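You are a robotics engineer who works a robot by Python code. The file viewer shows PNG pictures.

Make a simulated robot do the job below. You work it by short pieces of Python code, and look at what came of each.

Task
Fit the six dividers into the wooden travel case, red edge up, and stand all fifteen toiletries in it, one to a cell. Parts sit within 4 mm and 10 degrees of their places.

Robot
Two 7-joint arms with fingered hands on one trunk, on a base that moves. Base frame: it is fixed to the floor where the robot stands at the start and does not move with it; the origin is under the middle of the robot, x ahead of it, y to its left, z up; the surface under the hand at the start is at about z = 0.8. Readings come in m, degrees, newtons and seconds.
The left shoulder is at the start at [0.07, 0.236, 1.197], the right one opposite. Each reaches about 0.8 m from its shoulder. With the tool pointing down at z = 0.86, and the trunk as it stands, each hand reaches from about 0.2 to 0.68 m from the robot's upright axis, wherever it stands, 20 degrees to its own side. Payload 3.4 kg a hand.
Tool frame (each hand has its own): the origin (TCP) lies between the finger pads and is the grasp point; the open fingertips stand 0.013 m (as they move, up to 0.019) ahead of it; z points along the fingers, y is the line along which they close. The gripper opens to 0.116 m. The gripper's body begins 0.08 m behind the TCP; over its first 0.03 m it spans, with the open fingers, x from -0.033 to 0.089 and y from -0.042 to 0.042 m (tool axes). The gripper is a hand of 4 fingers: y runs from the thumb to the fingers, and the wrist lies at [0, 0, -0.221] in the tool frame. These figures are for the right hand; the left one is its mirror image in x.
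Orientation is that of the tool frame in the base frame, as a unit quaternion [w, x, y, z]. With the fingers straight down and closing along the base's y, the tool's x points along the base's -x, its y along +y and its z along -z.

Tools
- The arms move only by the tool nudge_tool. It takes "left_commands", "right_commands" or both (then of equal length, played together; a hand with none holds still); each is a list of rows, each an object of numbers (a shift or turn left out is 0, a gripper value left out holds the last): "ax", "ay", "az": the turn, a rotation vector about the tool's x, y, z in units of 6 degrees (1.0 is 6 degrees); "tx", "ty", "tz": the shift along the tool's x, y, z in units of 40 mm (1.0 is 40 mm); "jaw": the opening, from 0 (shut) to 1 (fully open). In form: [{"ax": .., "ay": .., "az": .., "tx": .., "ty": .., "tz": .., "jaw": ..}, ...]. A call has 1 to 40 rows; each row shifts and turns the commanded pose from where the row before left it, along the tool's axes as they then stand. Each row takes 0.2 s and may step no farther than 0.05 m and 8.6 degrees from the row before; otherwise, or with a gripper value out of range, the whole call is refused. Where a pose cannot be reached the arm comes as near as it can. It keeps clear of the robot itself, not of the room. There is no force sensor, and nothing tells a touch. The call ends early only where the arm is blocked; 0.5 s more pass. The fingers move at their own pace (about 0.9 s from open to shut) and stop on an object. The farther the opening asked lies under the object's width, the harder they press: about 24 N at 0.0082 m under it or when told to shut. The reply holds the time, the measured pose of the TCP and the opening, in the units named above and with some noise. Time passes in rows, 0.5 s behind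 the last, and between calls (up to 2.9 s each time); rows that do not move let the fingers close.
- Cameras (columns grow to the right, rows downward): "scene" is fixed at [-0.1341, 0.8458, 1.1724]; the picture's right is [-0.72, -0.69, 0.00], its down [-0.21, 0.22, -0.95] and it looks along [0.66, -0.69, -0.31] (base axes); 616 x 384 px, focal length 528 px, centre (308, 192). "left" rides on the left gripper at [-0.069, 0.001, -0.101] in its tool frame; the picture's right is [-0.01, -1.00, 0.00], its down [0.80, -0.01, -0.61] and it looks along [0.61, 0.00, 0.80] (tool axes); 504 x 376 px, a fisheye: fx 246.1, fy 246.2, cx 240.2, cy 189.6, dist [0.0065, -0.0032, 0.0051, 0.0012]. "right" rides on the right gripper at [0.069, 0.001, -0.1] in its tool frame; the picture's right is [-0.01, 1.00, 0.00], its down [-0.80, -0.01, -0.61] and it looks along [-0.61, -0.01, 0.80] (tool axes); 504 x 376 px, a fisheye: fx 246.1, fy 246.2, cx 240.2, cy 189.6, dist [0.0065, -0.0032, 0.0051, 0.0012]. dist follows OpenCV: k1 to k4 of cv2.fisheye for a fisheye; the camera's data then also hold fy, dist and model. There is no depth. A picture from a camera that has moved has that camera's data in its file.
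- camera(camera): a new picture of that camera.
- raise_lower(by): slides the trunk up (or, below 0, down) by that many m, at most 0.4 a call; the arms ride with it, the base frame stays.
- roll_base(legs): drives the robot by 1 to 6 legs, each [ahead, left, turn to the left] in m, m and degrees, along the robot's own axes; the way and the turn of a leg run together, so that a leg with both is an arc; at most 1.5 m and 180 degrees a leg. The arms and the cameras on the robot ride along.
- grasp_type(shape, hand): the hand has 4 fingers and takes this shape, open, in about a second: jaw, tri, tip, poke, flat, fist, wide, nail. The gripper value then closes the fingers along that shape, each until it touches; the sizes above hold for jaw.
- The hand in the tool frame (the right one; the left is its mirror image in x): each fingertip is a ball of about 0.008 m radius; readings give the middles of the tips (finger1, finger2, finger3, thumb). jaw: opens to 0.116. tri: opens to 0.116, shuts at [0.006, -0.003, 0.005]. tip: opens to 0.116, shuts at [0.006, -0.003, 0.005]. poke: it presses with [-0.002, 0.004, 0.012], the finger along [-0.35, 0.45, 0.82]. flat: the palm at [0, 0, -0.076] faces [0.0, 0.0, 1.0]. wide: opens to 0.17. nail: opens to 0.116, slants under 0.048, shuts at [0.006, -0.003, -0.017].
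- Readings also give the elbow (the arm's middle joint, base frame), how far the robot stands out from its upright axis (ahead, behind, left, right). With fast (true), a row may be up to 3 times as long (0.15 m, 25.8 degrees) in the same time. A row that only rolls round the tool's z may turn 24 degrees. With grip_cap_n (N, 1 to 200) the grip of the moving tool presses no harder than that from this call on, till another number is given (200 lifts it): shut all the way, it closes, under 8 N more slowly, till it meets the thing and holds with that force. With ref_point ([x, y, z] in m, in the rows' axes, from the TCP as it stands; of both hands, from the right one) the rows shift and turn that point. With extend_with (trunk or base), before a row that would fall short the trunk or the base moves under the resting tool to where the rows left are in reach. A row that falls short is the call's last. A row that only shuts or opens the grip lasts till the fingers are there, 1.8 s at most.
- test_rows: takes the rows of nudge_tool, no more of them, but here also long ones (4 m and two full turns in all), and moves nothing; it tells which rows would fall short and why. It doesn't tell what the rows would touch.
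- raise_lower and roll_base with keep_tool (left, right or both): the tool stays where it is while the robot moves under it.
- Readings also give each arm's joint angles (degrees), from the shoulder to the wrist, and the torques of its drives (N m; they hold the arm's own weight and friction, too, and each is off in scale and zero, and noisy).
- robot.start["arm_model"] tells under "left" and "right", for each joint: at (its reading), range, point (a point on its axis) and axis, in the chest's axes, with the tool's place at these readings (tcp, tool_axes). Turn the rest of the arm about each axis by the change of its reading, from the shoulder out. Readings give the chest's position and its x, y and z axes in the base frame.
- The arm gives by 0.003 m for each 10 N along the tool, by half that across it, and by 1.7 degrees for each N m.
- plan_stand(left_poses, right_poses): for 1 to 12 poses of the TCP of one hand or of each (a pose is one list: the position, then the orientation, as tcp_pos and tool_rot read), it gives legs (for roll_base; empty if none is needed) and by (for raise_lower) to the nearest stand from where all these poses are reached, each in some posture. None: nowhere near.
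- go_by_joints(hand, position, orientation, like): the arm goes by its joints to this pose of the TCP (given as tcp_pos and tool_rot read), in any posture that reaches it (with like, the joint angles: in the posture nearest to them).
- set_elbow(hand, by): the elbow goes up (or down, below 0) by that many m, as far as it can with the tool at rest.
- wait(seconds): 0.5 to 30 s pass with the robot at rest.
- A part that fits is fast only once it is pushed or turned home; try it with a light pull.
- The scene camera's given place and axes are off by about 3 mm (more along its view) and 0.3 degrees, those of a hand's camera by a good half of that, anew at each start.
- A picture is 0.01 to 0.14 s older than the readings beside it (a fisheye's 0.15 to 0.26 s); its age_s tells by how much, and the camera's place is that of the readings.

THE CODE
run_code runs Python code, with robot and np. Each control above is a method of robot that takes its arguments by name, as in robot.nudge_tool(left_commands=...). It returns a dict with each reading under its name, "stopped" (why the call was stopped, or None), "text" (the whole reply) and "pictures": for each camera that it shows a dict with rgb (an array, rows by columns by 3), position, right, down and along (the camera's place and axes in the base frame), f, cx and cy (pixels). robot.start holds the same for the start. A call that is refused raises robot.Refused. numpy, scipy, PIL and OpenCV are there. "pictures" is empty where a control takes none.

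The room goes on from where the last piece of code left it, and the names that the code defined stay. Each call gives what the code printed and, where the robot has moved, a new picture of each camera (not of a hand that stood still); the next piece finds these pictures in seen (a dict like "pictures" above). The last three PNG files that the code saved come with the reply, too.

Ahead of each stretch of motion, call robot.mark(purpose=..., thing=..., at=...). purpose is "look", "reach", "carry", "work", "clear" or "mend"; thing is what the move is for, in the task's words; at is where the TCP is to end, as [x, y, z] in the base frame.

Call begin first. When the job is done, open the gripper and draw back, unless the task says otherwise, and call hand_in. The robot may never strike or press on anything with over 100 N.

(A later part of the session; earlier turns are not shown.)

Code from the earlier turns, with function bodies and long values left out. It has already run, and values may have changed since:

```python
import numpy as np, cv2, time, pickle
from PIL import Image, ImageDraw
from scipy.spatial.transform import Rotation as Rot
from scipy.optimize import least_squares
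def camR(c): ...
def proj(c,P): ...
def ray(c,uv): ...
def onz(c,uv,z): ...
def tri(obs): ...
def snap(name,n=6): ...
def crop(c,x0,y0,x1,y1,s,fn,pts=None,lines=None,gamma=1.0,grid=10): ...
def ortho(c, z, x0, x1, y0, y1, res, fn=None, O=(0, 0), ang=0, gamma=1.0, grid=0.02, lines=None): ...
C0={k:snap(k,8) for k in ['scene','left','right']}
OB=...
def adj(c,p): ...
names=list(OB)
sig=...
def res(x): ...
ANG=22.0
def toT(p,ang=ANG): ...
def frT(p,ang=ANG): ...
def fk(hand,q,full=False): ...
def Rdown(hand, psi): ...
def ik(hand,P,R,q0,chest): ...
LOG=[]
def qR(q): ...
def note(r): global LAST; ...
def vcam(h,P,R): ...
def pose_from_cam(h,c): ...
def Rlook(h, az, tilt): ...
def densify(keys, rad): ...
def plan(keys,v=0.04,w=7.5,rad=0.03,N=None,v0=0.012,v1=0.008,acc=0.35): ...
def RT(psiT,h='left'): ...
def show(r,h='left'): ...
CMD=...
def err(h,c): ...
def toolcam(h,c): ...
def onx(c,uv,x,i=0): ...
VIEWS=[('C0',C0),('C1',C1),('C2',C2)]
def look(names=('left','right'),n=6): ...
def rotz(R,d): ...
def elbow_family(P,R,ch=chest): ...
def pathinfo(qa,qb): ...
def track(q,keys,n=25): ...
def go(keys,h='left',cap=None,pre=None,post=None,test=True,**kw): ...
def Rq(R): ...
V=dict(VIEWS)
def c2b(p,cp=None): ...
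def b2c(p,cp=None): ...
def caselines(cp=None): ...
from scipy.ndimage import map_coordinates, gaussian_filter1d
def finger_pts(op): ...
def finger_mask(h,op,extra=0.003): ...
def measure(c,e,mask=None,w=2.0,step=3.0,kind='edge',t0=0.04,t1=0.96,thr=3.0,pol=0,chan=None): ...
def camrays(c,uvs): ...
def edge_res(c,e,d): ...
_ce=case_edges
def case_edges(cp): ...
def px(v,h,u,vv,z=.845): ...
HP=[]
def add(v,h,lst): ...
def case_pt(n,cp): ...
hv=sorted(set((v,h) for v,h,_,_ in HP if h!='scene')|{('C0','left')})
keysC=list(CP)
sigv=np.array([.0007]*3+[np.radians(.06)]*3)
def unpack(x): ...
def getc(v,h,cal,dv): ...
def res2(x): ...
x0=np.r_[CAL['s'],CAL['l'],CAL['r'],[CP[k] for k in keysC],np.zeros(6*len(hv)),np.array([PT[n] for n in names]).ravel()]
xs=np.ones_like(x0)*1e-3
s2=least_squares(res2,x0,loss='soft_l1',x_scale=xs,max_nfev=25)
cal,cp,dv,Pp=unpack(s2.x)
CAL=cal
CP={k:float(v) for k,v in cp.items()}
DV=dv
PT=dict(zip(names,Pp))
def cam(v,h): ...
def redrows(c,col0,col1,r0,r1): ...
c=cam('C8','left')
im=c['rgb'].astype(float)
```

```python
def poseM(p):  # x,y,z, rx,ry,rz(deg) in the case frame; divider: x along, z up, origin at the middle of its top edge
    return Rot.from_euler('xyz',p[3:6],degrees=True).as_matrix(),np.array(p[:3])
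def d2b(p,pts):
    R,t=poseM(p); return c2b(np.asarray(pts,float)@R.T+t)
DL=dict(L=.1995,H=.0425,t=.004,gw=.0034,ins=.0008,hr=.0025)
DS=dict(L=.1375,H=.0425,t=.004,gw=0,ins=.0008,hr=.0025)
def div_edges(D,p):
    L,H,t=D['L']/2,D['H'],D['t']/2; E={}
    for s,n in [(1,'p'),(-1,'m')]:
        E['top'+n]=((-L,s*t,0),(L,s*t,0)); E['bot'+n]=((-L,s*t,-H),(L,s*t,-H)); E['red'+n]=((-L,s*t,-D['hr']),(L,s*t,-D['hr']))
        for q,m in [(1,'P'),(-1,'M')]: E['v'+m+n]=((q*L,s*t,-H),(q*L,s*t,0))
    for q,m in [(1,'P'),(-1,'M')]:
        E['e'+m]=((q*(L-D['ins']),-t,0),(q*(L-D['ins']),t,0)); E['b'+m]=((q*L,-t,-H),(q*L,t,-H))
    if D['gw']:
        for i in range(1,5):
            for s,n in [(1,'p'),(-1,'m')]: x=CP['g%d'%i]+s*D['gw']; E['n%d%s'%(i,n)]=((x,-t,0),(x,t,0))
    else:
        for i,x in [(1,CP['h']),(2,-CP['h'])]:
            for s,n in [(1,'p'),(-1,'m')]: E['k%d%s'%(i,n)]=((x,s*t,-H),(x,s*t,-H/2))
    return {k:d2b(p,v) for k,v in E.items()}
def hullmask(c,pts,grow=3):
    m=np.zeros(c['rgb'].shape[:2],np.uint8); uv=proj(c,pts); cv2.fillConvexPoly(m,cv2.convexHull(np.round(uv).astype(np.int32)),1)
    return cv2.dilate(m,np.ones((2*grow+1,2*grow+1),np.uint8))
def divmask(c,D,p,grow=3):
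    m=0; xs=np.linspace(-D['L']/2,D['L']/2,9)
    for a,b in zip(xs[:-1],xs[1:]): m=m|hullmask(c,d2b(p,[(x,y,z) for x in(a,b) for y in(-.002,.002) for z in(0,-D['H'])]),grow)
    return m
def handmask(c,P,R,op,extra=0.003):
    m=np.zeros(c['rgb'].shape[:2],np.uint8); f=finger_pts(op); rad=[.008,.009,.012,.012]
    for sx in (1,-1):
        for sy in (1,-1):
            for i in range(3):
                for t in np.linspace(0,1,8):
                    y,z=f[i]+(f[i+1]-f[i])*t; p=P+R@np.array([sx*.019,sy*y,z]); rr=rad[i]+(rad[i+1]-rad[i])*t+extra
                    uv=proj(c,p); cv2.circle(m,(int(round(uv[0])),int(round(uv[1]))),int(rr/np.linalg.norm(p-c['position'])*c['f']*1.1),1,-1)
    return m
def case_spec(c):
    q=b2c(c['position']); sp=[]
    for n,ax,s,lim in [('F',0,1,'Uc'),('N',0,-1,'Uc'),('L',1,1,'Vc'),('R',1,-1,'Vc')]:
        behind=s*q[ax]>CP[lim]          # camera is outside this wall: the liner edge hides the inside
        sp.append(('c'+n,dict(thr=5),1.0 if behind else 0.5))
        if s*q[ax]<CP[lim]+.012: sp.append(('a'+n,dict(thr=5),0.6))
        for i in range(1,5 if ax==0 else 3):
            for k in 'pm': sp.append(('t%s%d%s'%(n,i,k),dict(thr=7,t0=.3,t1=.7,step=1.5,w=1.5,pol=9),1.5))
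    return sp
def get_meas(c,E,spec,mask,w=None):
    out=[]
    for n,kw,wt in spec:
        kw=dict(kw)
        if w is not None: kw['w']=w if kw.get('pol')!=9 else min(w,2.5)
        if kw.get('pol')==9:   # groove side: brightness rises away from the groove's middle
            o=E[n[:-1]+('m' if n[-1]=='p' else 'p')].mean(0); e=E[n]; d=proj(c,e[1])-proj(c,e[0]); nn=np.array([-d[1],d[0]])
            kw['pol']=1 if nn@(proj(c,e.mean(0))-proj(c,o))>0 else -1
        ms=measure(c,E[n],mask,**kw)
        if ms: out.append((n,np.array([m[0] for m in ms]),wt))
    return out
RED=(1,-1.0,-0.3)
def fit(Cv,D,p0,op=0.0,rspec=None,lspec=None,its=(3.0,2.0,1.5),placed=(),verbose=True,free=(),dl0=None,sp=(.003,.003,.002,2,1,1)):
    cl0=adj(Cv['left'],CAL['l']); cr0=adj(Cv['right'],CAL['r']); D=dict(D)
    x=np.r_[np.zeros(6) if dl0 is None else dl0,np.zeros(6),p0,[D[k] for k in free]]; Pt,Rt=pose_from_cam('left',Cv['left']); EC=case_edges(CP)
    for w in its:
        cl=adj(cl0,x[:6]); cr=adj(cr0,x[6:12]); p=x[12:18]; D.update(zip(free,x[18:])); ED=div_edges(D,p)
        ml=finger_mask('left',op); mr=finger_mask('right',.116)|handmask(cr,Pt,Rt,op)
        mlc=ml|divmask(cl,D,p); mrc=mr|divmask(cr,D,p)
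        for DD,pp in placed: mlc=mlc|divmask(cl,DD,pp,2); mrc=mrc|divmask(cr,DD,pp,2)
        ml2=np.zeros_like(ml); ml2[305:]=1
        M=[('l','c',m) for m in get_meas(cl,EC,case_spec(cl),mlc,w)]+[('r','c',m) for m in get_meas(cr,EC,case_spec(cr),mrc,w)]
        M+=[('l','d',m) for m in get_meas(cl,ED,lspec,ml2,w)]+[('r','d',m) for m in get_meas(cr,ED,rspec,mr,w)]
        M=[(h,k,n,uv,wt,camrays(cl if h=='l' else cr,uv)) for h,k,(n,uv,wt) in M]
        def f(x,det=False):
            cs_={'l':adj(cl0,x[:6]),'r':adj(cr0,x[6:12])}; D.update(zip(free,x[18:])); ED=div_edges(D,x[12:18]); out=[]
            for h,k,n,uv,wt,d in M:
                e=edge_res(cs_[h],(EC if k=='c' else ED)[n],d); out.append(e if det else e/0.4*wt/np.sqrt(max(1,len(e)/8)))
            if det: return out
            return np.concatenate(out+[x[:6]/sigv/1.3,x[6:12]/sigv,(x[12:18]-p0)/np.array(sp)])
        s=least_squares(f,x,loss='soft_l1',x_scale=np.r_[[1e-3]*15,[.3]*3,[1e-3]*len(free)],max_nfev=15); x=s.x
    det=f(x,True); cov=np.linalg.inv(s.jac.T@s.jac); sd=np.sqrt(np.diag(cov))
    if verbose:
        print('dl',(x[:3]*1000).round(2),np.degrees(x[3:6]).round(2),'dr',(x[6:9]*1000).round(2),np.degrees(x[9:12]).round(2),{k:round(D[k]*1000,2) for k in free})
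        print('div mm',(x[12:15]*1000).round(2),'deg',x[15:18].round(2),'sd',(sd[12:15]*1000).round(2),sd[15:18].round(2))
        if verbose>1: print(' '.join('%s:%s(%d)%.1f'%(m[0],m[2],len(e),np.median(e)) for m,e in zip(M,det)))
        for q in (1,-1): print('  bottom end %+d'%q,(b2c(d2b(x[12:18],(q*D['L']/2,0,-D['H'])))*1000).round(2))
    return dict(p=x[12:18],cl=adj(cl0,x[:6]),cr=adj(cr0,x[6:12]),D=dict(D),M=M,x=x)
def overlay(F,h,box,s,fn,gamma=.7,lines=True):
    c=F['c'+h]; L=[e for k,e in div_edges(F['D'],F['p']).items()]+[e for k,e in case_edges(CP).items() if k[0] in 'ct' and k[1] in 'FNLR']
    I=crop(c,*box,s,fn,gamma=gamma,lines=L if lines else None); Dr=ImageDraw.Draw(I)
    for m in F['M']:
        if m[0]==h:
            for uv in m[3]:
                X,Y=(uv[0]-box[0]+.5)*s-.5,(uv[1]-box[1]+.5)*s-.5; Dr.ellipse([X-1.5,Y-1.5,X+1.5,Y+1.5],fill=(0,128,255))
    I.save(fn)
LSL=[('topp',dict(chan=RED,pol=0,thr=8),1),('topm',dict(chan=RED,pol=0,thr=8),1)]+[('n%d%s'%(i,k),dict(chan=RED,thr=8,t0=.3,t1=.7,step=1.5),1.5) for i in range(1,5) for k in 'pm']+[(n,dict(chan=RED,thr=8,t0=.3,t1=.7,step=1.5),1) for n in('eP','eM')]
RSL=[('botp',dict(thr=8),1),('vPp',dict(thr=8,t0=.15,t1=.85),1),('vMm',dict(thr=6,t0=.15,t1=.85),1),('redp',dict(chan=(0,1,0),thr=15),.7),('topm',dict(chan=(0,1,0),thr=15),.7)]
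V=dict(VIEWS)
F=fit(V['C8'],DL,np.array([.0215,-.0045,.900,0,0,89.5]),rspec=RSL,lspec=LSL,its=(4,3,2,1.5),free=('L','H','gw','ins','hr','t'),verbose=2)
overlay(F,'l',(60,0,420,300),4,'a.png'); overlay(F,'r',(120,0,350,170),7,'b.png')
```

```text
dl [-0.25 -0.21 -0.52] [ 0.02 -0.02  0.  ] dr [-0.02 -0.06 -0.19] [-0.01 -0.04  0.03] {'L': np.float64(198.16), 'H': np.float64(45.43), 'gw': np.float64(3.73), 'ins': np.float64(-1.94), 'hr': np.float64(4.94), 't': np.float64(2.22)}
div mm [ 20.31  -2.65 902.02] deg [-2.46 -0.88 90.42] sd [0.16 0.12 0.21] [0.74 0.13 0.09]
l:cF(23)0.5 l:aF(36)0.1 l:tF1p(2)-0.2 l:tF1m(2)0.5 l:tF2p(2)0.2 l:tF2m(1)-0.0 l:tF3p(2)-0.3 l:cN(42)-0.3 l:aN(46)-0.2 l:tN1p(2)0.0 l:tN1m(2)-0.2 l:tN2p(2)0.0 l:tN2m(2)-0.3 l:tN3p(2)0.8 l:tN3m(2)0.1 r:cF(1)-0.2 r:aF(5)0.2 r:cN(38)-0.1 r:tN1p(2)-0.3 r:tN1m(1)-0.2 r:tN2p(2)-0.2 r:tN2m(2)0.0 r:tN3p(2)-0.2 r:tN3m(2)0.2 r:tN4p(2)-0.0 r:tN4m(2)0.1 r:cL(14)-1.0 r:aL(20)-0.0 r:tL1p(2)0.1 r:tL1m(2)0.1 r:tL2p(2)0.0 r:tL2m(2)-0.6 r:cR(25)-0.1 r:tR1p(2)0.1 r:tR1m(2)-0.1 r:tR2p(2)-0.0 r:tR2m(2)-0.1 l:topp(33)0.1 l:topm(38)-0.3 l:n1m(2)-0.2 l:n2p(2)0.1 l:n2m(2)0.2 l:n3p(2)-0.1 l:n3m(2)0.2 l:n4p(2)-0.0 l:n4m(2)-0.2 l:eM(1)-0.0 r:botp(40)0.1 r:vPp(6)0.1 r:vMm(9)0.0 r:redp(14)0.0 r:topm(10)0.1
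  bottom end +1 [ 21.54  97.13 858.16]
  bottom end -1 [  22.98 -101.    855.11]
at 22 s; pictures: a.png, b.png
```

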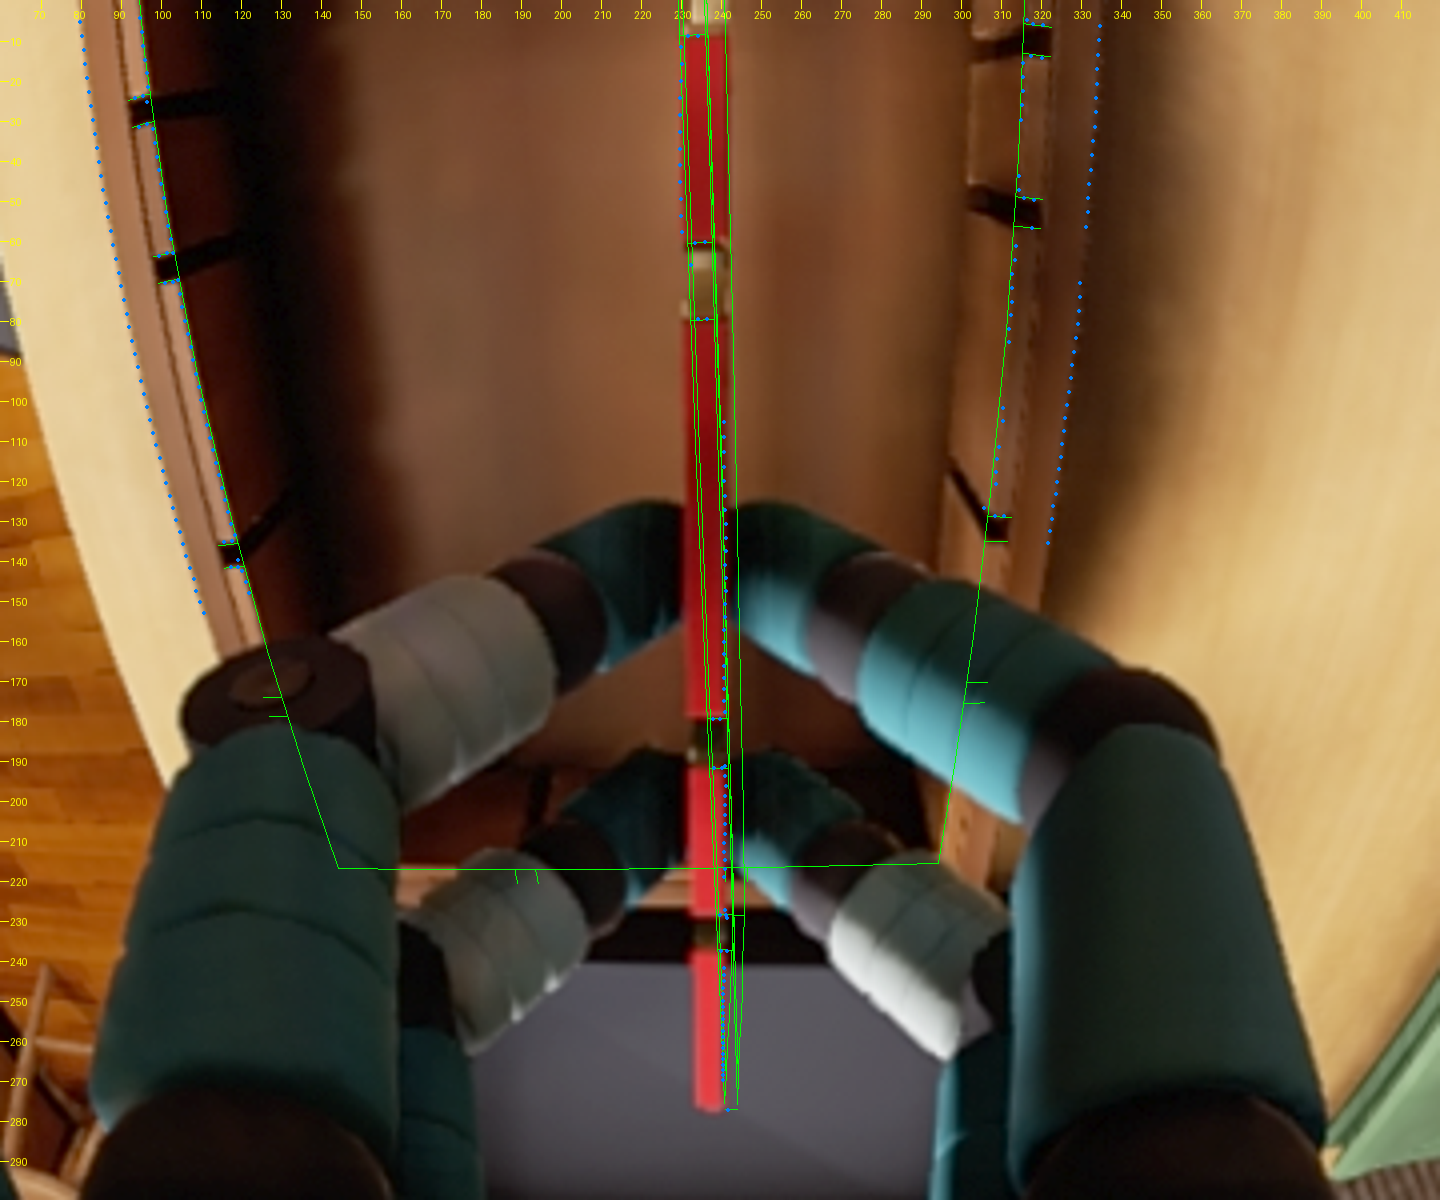

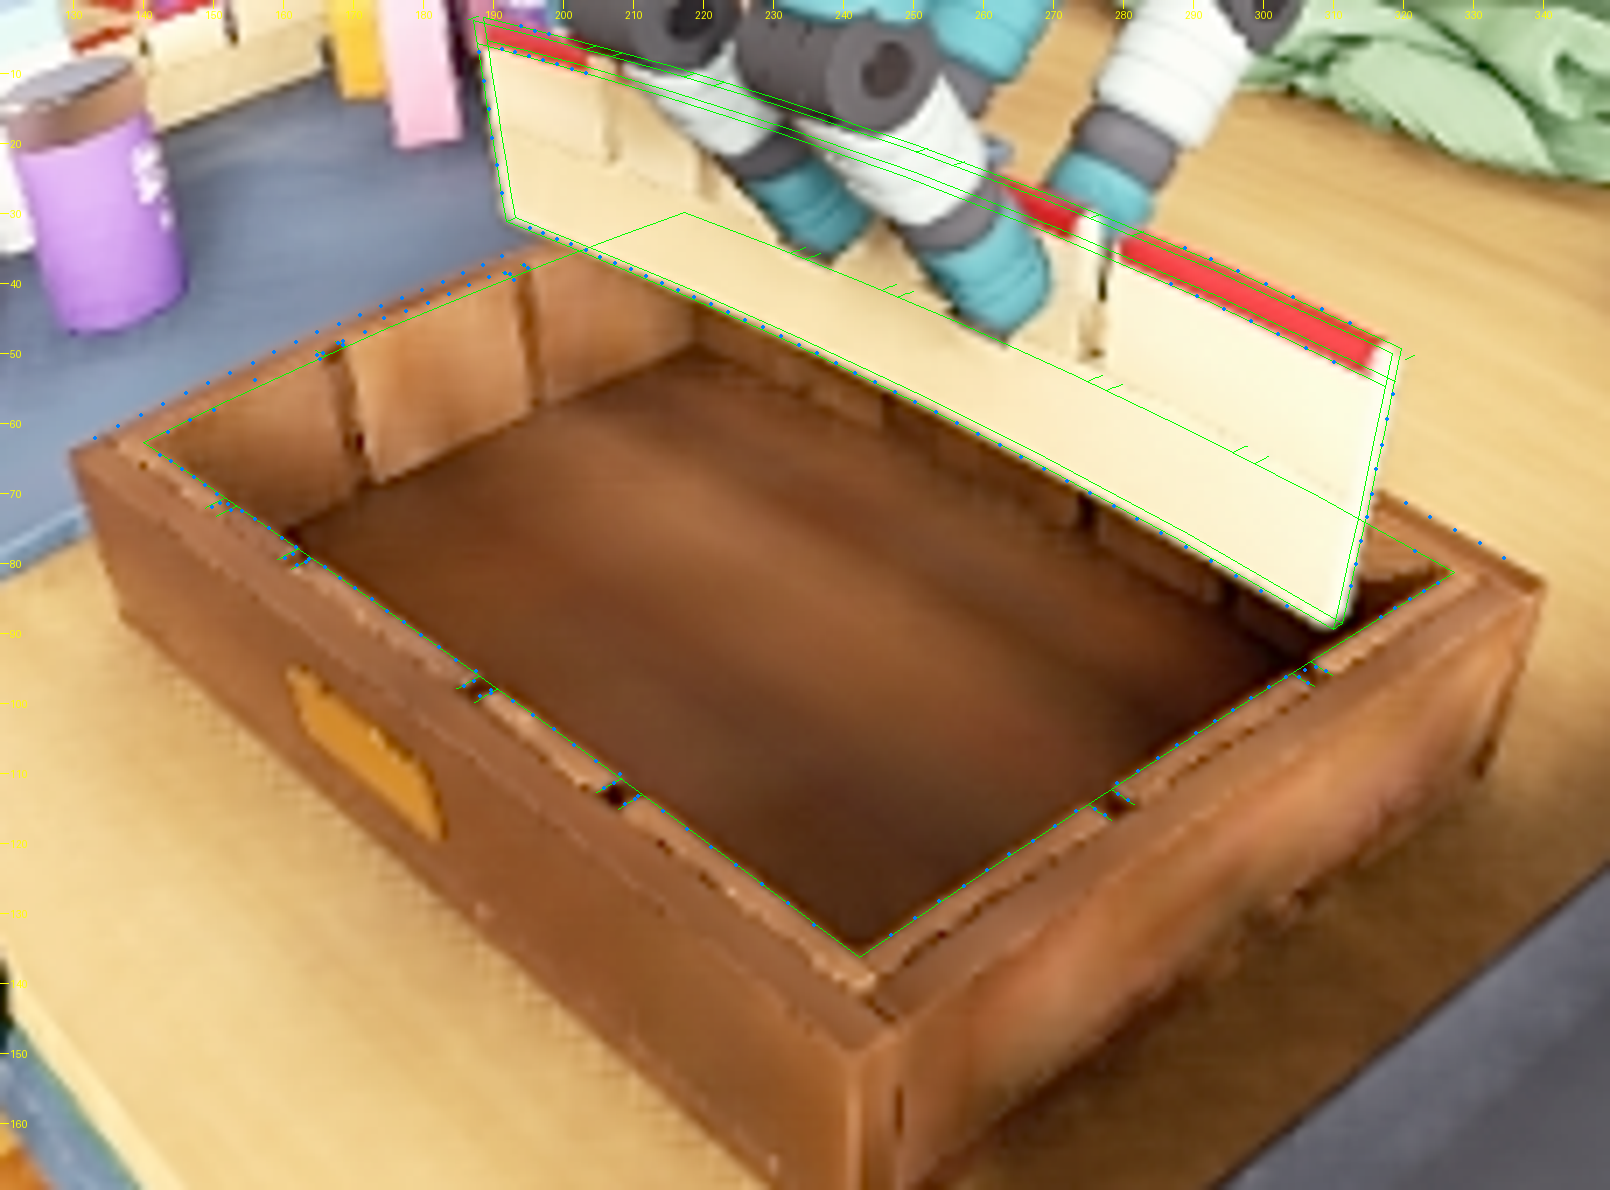

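```python
def get_meas(c,E,spec,mask,w=None):
    out=[]
    for n,kw,wt in spec:
        kw=dict(kw); pol=kw.get('pol',0)
        if w is not None: kw['w']=w if pol!=9 else min(w,2.5)
        if pol in (9,-9,8,-8):   # 9: the channel rises away from the twin edge; -8: it falls away from it
            tw=kw.pop('twin',None) or n[:-1]+{'p':'m','m':'p','P':'M','M':'P'}[n[-1]]
            e=E[n]; o=E[tw].mean(0); m=e.mean(0); d=proj(c,m+(e[1]-e[0])*.01)-proj(c,m); nn=np.array([-d[1],d[0]])
            kw['pol']=(1 if nn@(proj(c,m)-proj(c,m+(o-m)*.05))>0 else -1)*np.sign(pol)
        ms=measure(c,E[n],mask,**kw)
        if ms: out.append((n,np.array([m[0] for m in ms]),wt))
    return out
RED=(1,-1.3,0.3)
LSL=[(n,dict(chan=RED,pol=-8,thr=8),1) for n in('topp','topm')]+[('n%d%s'%(i,k),dict(chan=RED,pol=8,thr=8,t0=.3,t1=.7,step=1.5),1.5) for i in range(1,5) for k in 'pm']+[(n,dict(chan=RED,pol=-8,thr=8,t0=.3,t1=.7,step=1.5),1) for n in('eP','eM')]
RSL=[('botp',dict(thr=8,pol=-8,twin='topp'),1),('vPp',dict(thr=8,t0=.15,t1=.85,pol=-8,twin='vMp'),1),('vMm',dict(thr=6,t0=.15,t1=.85,pol=-8,twin='vPm'),1),('redp',dict(chan=(0,1,0),thr=15,pol=-8,twin='botp'),.7),('topm',dict(chan=RED,thr=15,pol=-8,twin='redp'),.7)]
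F=fit(V['C8'],DL,np.array([.0195,-.003,.901,0,0,89.0]),rspec=RSL,lspec=LSL,its=(4,3,2,1.5),free=('L','H','gw','ins','hr','t'),verbose=2)
overlay(F,'l',(160,0,320,300),5,'a.png'); overlay(F,'r',(170,0,350,120),9,'b.png')
```

```text
dl [-0.26 -0.42 -0.74] [-0.08 -0.01 -0.01] dr [-0.03 -0.05  0.02] [ 0.   -0.05  0.05] {'L': np.float64(200.77), 'H': np.float64(43.03), 'gw': np.float64(3.76), 'ins': np.float64(0.79), 'hr': np.float64(3.48), 't': np.float64(4.27)}
div mm [ 19.5   -2.58 901.66] deg [-1.69 -0.15 88.73] sd [0.15 0.13 0.19] [0.74 0.12 0.08]
l:cF(23)0.6 l:aF(36)0.2 l:tF1p(2)-0.3 l:tF1m(2)0.4 l:tF2p(2)0.2 l:tF2m(1)-0.1 l:tF3p(2)-0.3 l:cN(44)-0.3 l:aN(47)-0.2 l:tN1p(2)0.0 l:tN1m(2)-0.3 l:tN2p(2)0.0 l:tN2m(2)-0.3 l:tN3p(2)0.7 l:tN3m(2)0.0 l:aR(1)0.1 r:cF(1)-0.2 r:aF(5)0.2 r:cN(38)-0.0 r:tN1p(2)-0.3 r:tN1m(1)-0.2 r:tN2p(2)-0.3 r:tN2m(2)-0.0 r:tN3p(2)-0.2 r:tN3m(2)0.2 r:tN4p(2)-0.0 r:tN4m(2)0.1 r:cL(13)-1.1 r:aL(20)-0.0 r:tL1p(2)0.1 r:tL1m(2)0.1 r:tL2p(2)0.1 r:tL2m(2)-0.5 r:cR(27)-0.1 r:tR1p(2)0.1 r:tR1m(2)-0.0 r:tR2p(2)0.0 r:tR2m(2)-0.0 l:topp(83)-0.1 l:topm(83)0.1 l:n1m(3)0.1 l:n2p(3)0.0 l:n2m(3)-0.2 l:n3p(2)-0.1 l:n3m(2)0.2 l:n4p(2)0.0 l:n4m(2)0.2 l:eM(2)0.0 r:botp(40)0.0 r:vPp(6)0.0 r:vMm(9)-0.0 r:redp(13)-0.0 r:topm(10)0.3
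  bottom end +1 [ 22.99  97.86 858.91]
  bottom end -1 [  18.55 -102.86  858.39]
at 22 s; pictures: a.png, b.png
```

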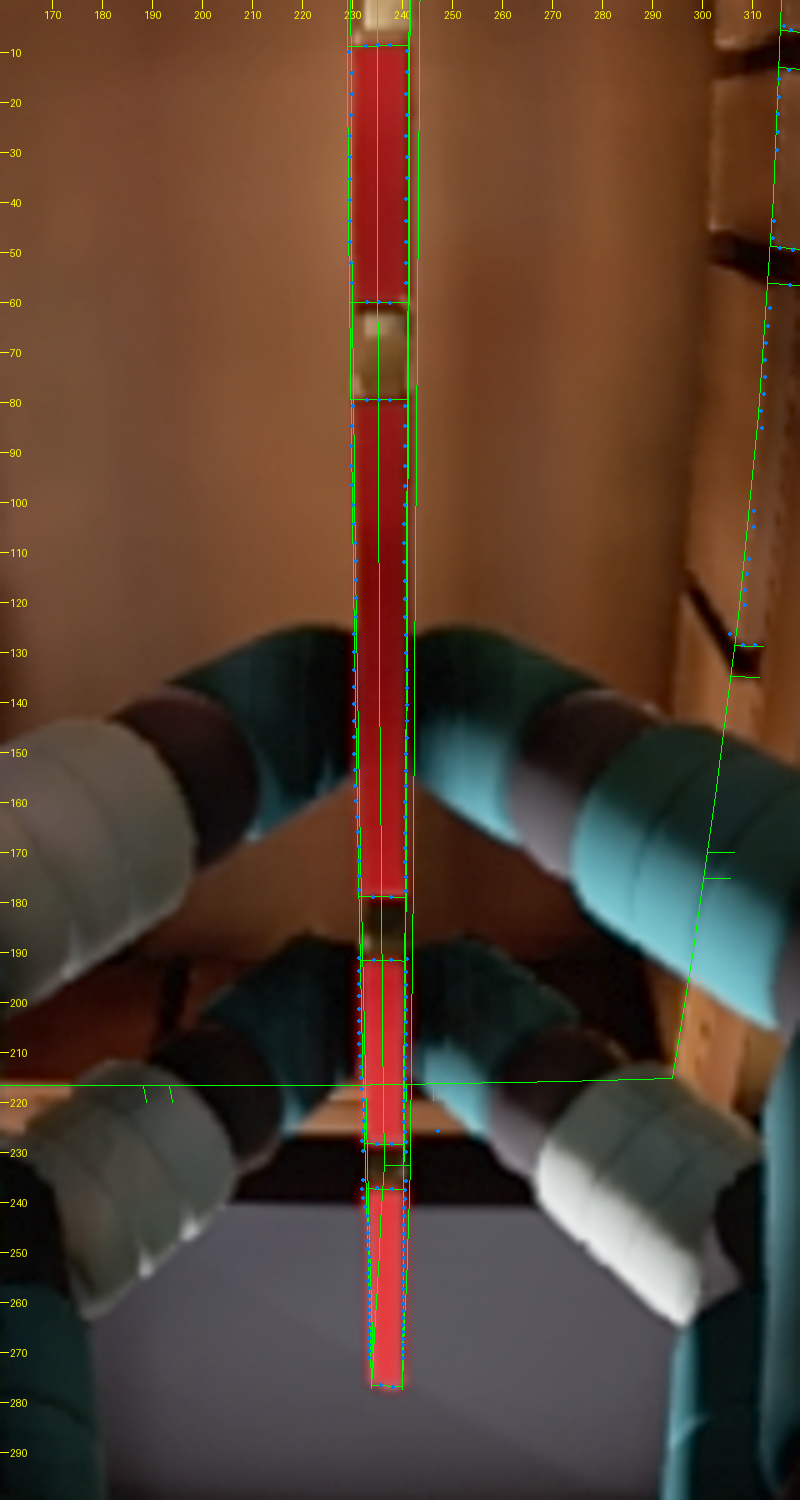

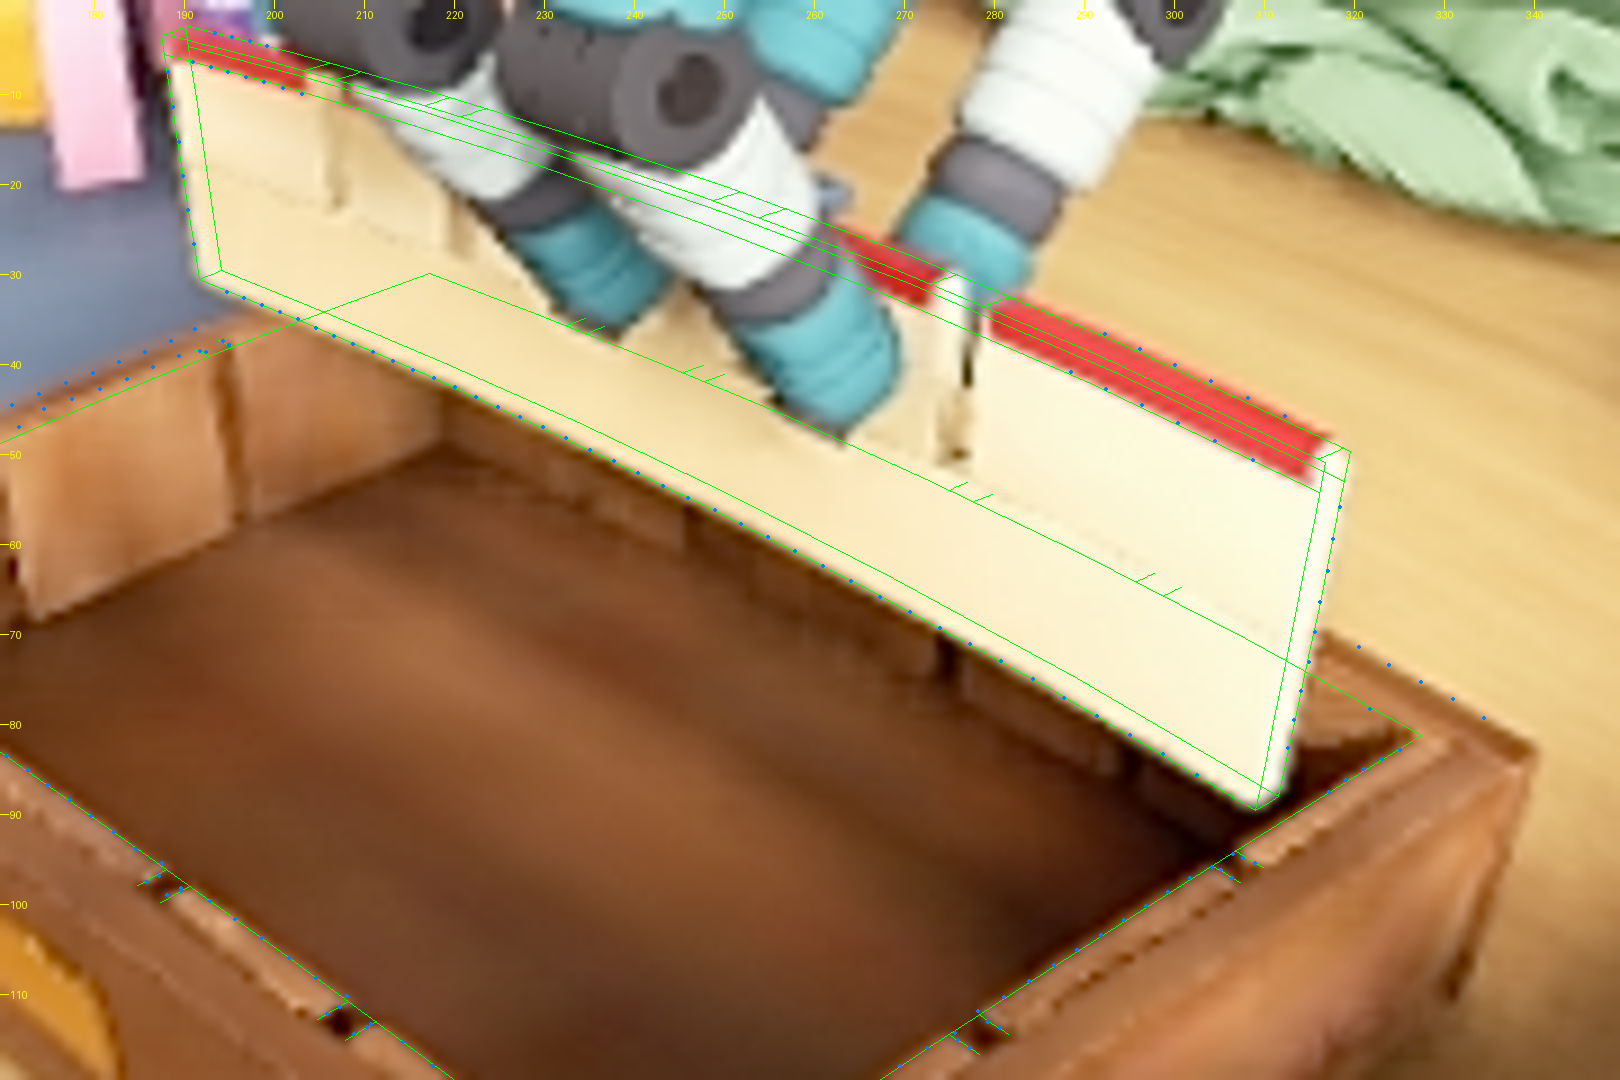

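```python
ims=[]
for v in ['C3','C4','C8']:
    c=cam(v,'left'); I=crop(c,220,0,256,90,12,'t.png',gamma=0.7,grid=5); ims.append(np.array(I))
Image.fromarray(np.hstack(ims)).save('a.png')
c=F['cl']
for roll in [0,-.5,-1,-1.7]:
    p=F['p'].copy(); p[3]=roll
    print(roll,[proj(c,d2b(p,(CP['g2'],y,-.0215))).round(1).tolist() for y in(.002,-.002)],[proj(c,d2b(p,(CP['g1'],y,-.0215))).round(1).tolist() for y in(.002,-.002)],[proj(c,d2b(p,(.045,y,-.043))).round(1).tolist() for y in(.002,-.002)])
im=c['rgb'].astype(int)
for row in [2,3,4,63,64,65,66,68,70]: print(row,im[row,227:246,0],im[row,227:246,1])
```

```text
0 [[231.8, 62.1], [240.6, 62.1]] [[231.5, 4.3], [240.9, 4.2]] [[232.9, 35.1], [240.6, 35.0]]
-0.5 [[232.2, 62.1], [241.1, 62.1]] [[231.9, 4.3], [241.3, 4.2]] [[233.6, 35.1], [241.4, 35.1]]
-1 [[232.6, 62.1], [241.5, 62.1]] [[232.3, 4.3], [241.8, 4.2]] [[234.4, 35.1], [242.1, 35.1]]
-1.7 [[233.2, 62.1], [242.1, 62.1]] [[233.0, 4.3], [242.4, 4.2]] [[235.4, 35.0], [243.1, 35.1]]
2 [107 107 104 100  93 116 199 180 179 178 170 156 146 141 129  99  92  96  95] [ 54  55  53  51  48  75 162 143 141 138 130 116 106 102  89  57  48  49  49]
3 [108 108 105 101  92 117 202 183 182 181 172 157 149 144 132 104  95  96  96] [ 56  56  54  52  47  77 166 146 145 142 133 117 109 104  92  61  49  49  49]
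4 [108 109 106 102  95 121 208 191 188 186 174 159 152 148 137 114 101  99  98] [ 56  56  54  52  49  80 170 153 150 146 133 118 110 106  95  69  54  51  50]
63 [110 112 111 105  92  92 124 122 117 113 104  94  75  65  56  76 100 103 100] [59 60 60 57 48 52 88 89 85 81 73 67 50 40 27 38 54 54 50]
64 [111 112 112 110 104 110 150 148 140 132 118 102  83  70  54  76 101 104 100] [ 59  59  60  60  57  66 110 112 105  97  85  73  57  45  27  40  56  54  50]
65 [111 112 112 111 106 111 152 151 142 133 117  99  84  70  53  77 104 104 101] [ 59  60  60  60  56  65 110 112 105  96  83  68  57  45  25  41  59  55  50]
66 [111 112 112 112 107 112 150 148 139 130 115  97  88  76  58  79 105 105 102] [ 59  60  60  60  57  65 108 108 102  94  80  65  58  48  28  41  59  54  51]
68 [112 112 112 112 110 106 105  99  97  95  94  90  87  84  84  96 106 106 102] [60 60 60 61 60 59 62 60 59 57 56 54 53 50 47 53 58 55 51]
70 [111 111 112 112 109 106  96  92  89  89  87  84  82  77  77  93 106 106 102] [60 60 60 61 61 62 55 54 53 53 52 49 48 42 40 50 58 54 51]
at 22 s; pictures: t.png, a.png
```

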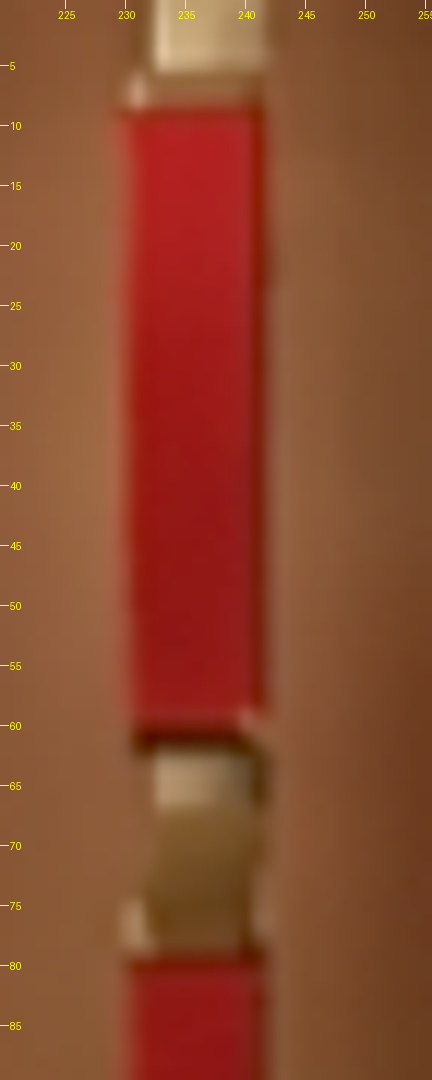

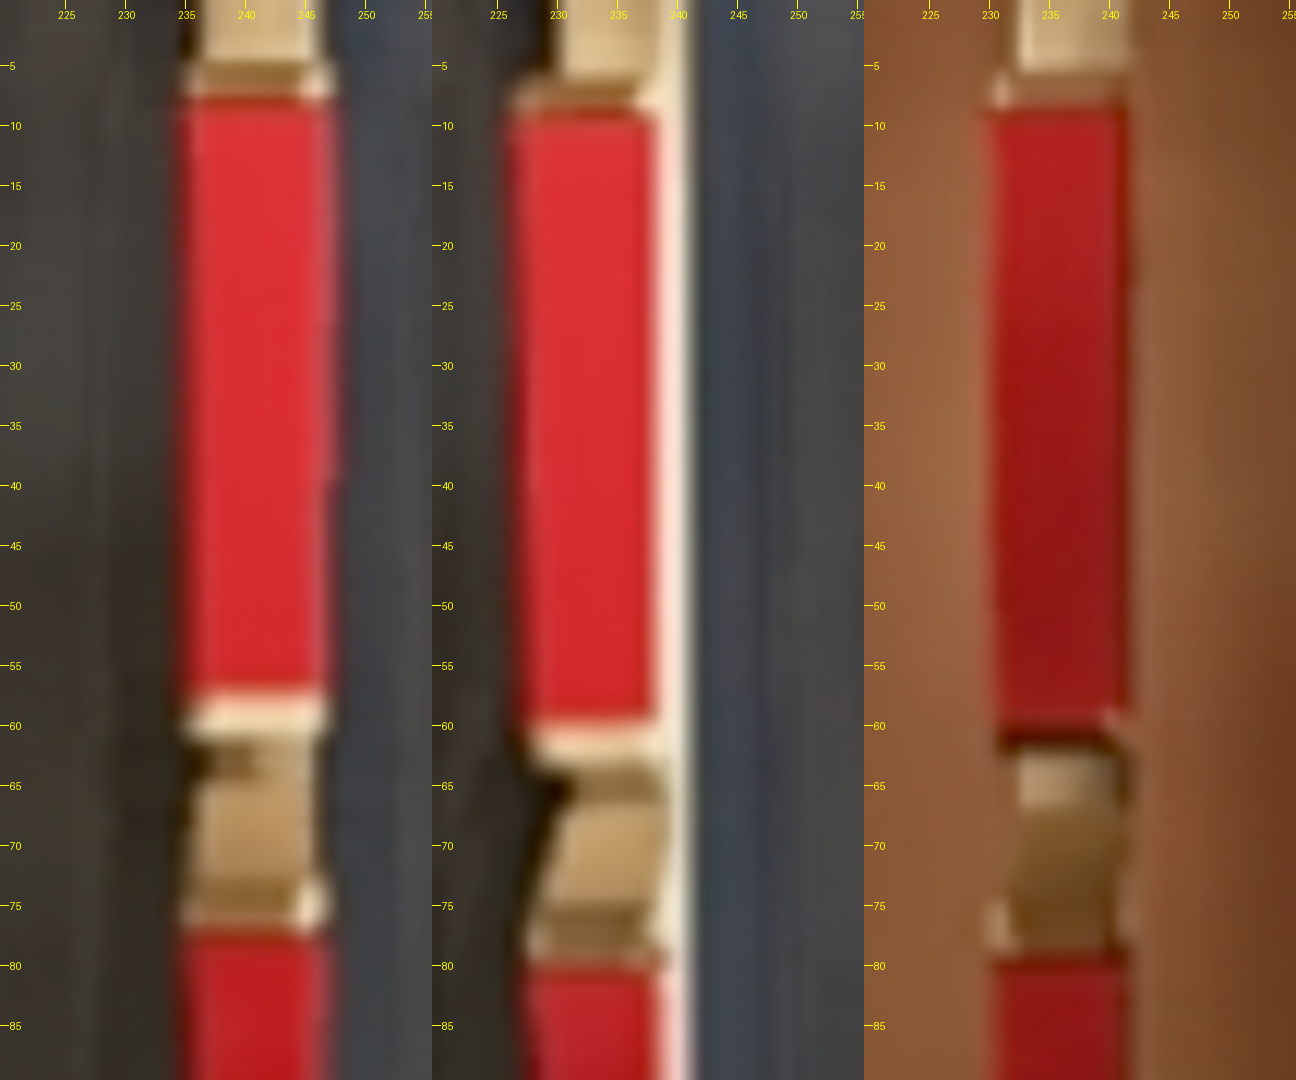

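```python
def chroma_shift(c):
    y=cv2.cvtColor(c['rgb'],cv2.COLOR_RGB2YCrCb).astype(np.float32); out=[]
    for ax in (1,0):
        gy=np.abs(gaussian_filter1d(y[...,0],1.0,axis=ax,order=1)); gc=np.hypot(*[gaussian_filter1d(y[...,k],.6,axis=ax,order=1) for k in(1,2)])
        gy=np.minimum(gy,15); s=[(gy*np.roll(gc,d,ax))[20:300,60:440].mean() for d in(-1,0,1)]
        out.append(0.5*(s[0]-s[2])/(s[0]-2*s[1]+s[2]))
    return np.round(out,2)
for v in ['C0','C1','C2','C3','C6','C7','C8']: print(v,chroma_shift(V[v]['left']),chroma_shift(V[v]['right']))
def move_div(F,pt,p=None):
    p=F['p'] if p is None else p
    def frame(p):
        o=d2b(p,(0,0,0)); return o,np.stack([d2b(p,e)-o for e in np.eye(3)],1)
    o0,R0=frame(p); o1,R1=frame(pt); P,R=pose_from_cam('left',F['cl']); P=P+R@np.zeros(3); dR=R1@R0.T
    return (P,R),(o1+dR@(P-o0),dR@R)
DL.update(L=.2006,H=.043,gw=.00376,ins=.0008,hr=.0035,t=.0042)
p=F['p'].copy(); p[0]=.01972; p[3]=-0.4
(Pa,Ra),(Pb,Rb)=move_div(F,np.array([CP['h'],0,.8905,0,0,90]),p)
print(toT(Pa),toT(Pb),np.degrees(Rot.from_matrix(Rb@Ra.T).as_rotvec()))
CMD['left']=[Pa,Ra,0.0]
r=go([(Pb,Rb,0)],v=0.006,v0=0.004,v1=0.003)
C=look(('left','right'))
F=fit(C,DL,np.array([CP['h'],0,.8905,0,0,90]),rspec=RSL,lspec=LSL,its=(3,2,1.5),verbose=2)
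overlay(F,'l',(160,0,320,300),5,'a.png'); overlay(F,'r',(170,0,350,120),9,'b.png',lines=False)
```

```text
C0 [-0.08 -0.01] [-0.07  0.12]
C1 [-0.04 -0.02] [-0.09  0.06]
C2 [ 0.04 -0.02] [0.03 0.13]
C3 [ 0.01 -0.07] [0.02 0.09]
C6 [ 0.16 -0.04] [0.03 0.11]
C7 [ 0.07 -0.06] [0.02 0.11]
C8 [0.03 0.01] [0.03 0.11]
[ 0.486  -0.208   0.8943] [ 0.4891 -0.2054  0.8832] [-0.2874  0.3147  1.2678]
left t 23.7 stopped None T [ 488.4 -206.1  881.3] open 0.0 q [63.9, 22.5, -71.4, 84.6, -114.2, 94.9, 79.6] elbow [0.3415, 0.2346, 1.0854]
 rows 3 tcp-cmd [-0.8 -0.7 -1.9] chest z 1.1963
C9 left cam-cmd [ 0.66 -0.04 -2.19] [0.08 0.18 0.17]
C9 right cam-cmd [ 0.1   0.52 -0.19] [ 0.22 -0.33  0.06]
dl [-0.12  1.3  -0.2 ] [-0.13 -0.02 -0.04] dr [-0.01  0.01  0.21] [ 0.02 -0.06  0.07] {}
div mm [ 22.69   0.7  890.39] deg [-1.02 -0.03 90.09] sd [0.14 0.11 0.15] [0.43 0.11 0.07]
l:cF(18)0.2 l:aF(31)0.2 l:tF1p(2)-0.1 l:tF1m(2)0.2 l:tF2p(2)-0.4 l:tF2m(1)0.4 l:cN(43)-0.2 l:aN(48)-0.2 l:tN1p(2)0.1 l:tN1m(2)-0.1 l:tN2p(2)-0.1 l:tN2m(2)-0.2 l:tN3p(2)0.3 l:tN3m(2)0.1 l:cR(1)-0.4 l:aR(6)0.1 r:cF(2)-0.2 r:aF(5)0.1 r:cN(38)-0.0 r:tN1p(2)-0.4 r:tN1m(1)-0.2 r:tN2p(2)-0.2 r:tN2m(2)-0.1 r:tN3p(2)-0.1 r:tN3m(2)0.2 r:tN4p(2)0.1 r:tN4m(2)0.1 r:cL(13)-1.0 r:aL(19)-0.0 r:tL2p(2)0.1 r:tL2m(2)-0.6 r:cR(25)-0.1 r:tR2p(2)0.0 r:tR2m(2)0.0 l:topp(81)-0.2 l:topm(81)0.1 l:n1m(3)0.1 l:n2p(3)0.1 l:n2m(2)-0.4 l:n3p(2)-0.1 l:n3m(2)0.2 l:n4p(2)0.0 l:n4m(2)0.1 l:eM(2)-0.0 r:botp(39)-0.0 r:vPp(6)0.0 r:vMm(8)0.1 r:redp(13)0.0 r:topm(11)0.1
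  bottom end +1 [ 23.29 101.02 847.44]
  bottom end -1 [ 23.62 -99.58 847.35]
at 24 s; pictures: scene, left, a.png, b.png
```

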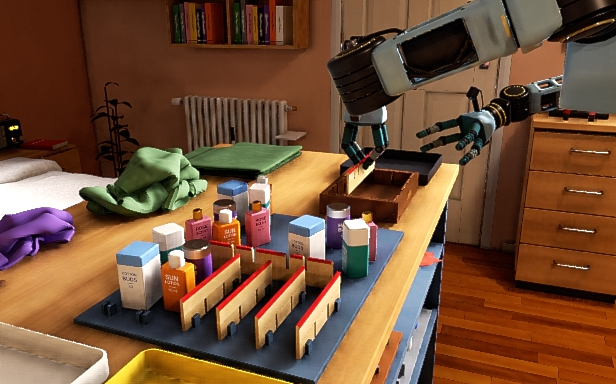

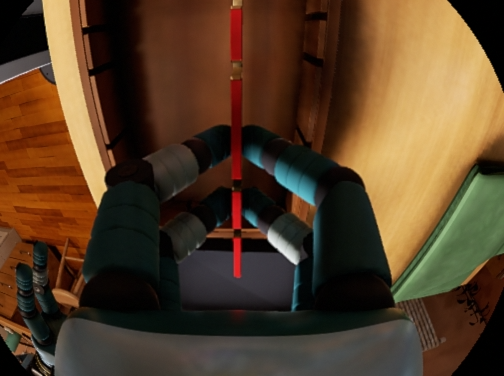

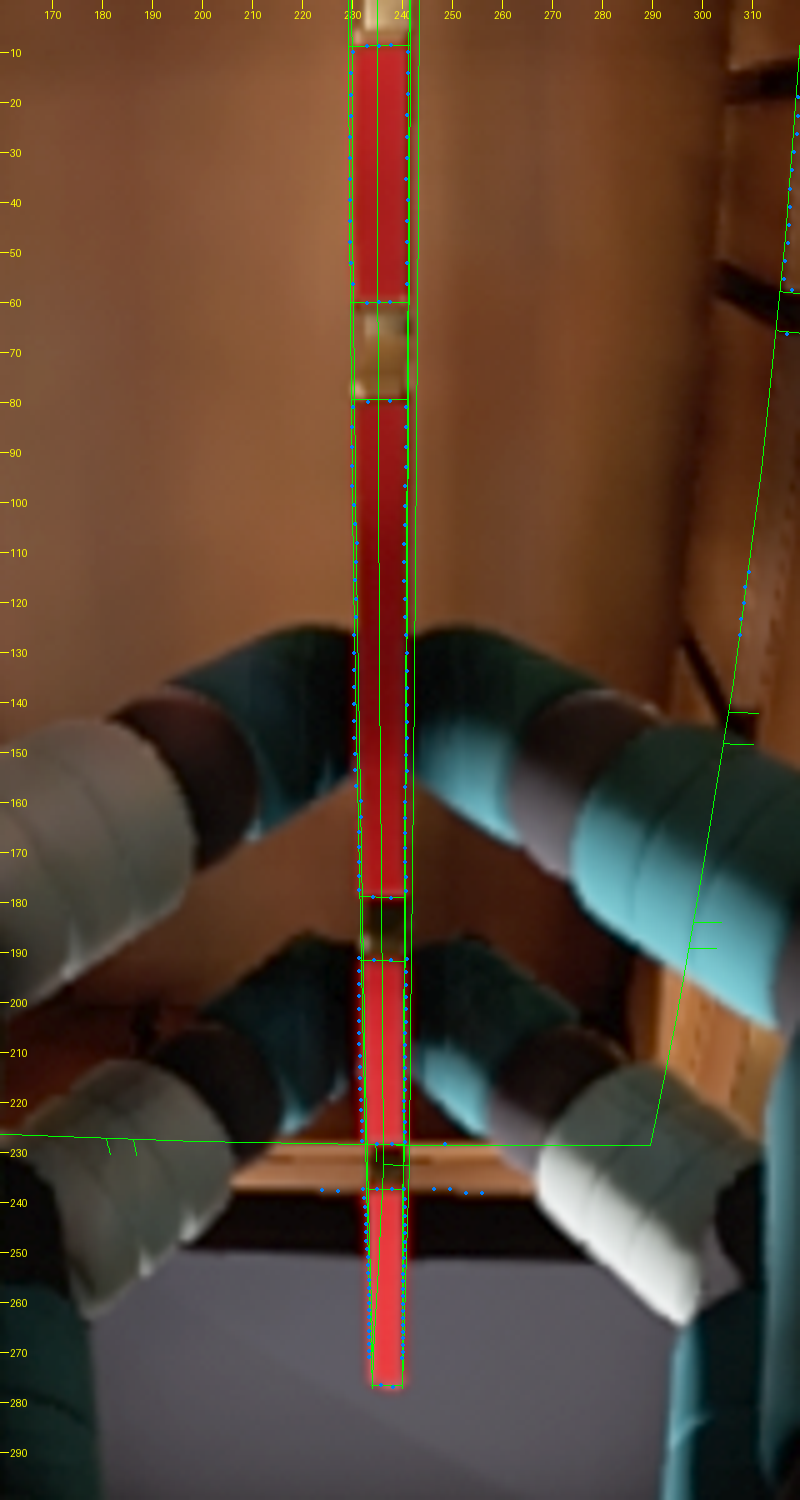

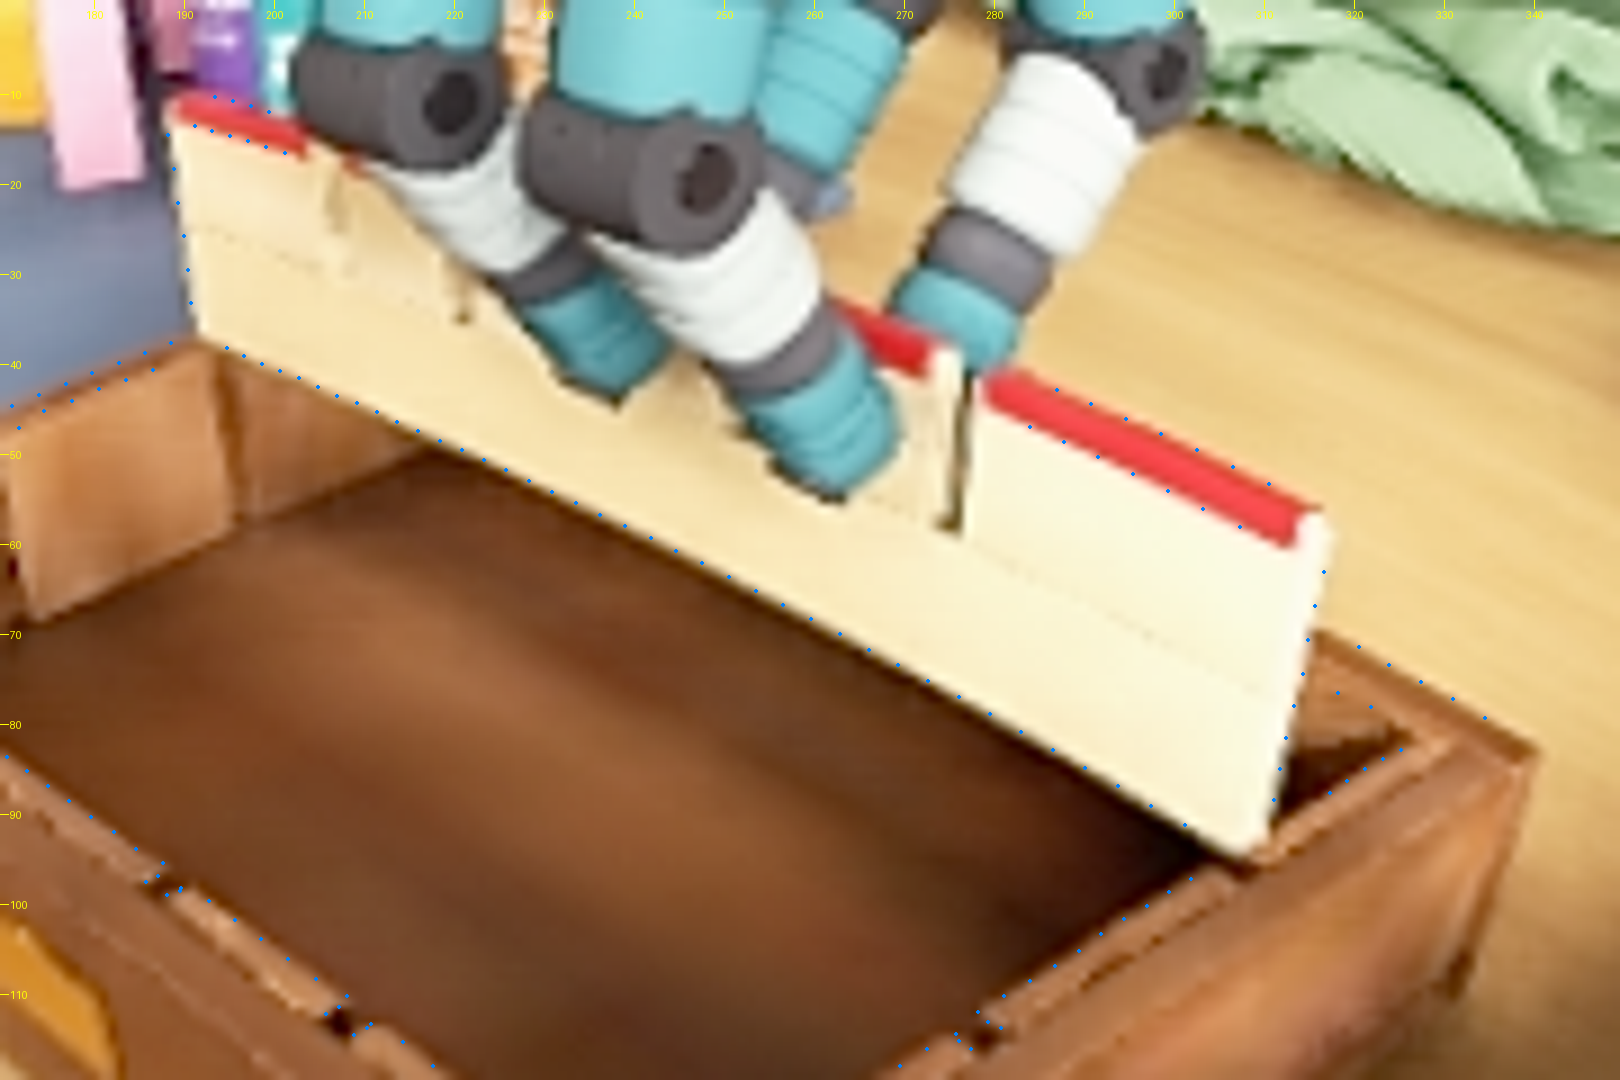

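```python
p=F['p'].copy(); p[0]+=.0001; p[3]=-0.25
(Pa,Ra),(Pb,Rb)=move_div(F,np.array([CP['h'],0,.8895,0,0,90]),p)
CMD['left']=[Pa,Ra,0.0]
r=go([(Pb,Rb,0),(Pb+[0,0,-0.0045],Rb,0)],N=3,rad=0)
C=look(('left','right'))
F=fit(C,DL,np.array([CP['h'],0,.886,0,0,90]),rspec=RSL,lspec=LSL,its=(3,2,1.5),verbose=1)
def inhand(F):
    P,R=pose_from_cam('left',F['cl']); o=d2b(F['p'],(0,0,0)); ex=d2b(F['p'],(1,0,0))-o
    return (R.T@(o-P)*1000).round(2),np.degrees(R.T@ex).round(2)
print(inhand(F)); print([l['left_joint torques'] for l in LOG[-3:]])
overlay(F,'l',(160,0,320,300),5,'a.png',lines=False); overlay(F,'r',(170,0,350,120),9,'b.png',lines=False)
```

```text
left t 24.8 stopped None T [ 488.8 -205.8  876.1] open 0.0 q [63.5, 22.5, -71.7, 84.3, -114.6, 94.3, 79.5] elbow [0.3409, 0.2321, 1.0867]
 rows 3 tcp-cmd [-0.4 -0.4 -1.5] chest z 1.1963
C10 left cam-cmd [ 0.78 -0.68 -1.32] [ 0.12 -0.36  0.21]
C10 right cam-cmd [ 0.06  0.15 -0.26] [ 0.24 -0.33  0.05]
dl [-0.31  0.72 -0.31] [-0.15 -0.07 -0.08] dr [-0.15 -0.17  0.12] [ 0.01 -0.07  0.06] {}
div mm [ 22.58   0.5  885.5 ] deg [-1.02 -0.11 90.05] sd [0.16 0.1  0.15] [0.43 0.11 0.07]
  bottom end +1 [ 23.25 100.89 842.7 ]
  bottom end -1 [ 23.44 -99.71 842.32]
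(array([-20.34,   2.34,  -7.48]), array([-57.29,   0.3 ,  -0.41]))
[[17.55, -0.58, 3.88, 2.51, -0.06, -0.04, -0.04], [17.87, -0.5, 3.85, 2.18, 0.0, 0.04, -0.05], [16.88, 0.28, 3.46, 2.36, -0.09, 0.36, 0.02]]
at 25 s; pictures: scene, left, a.png, b.png
```

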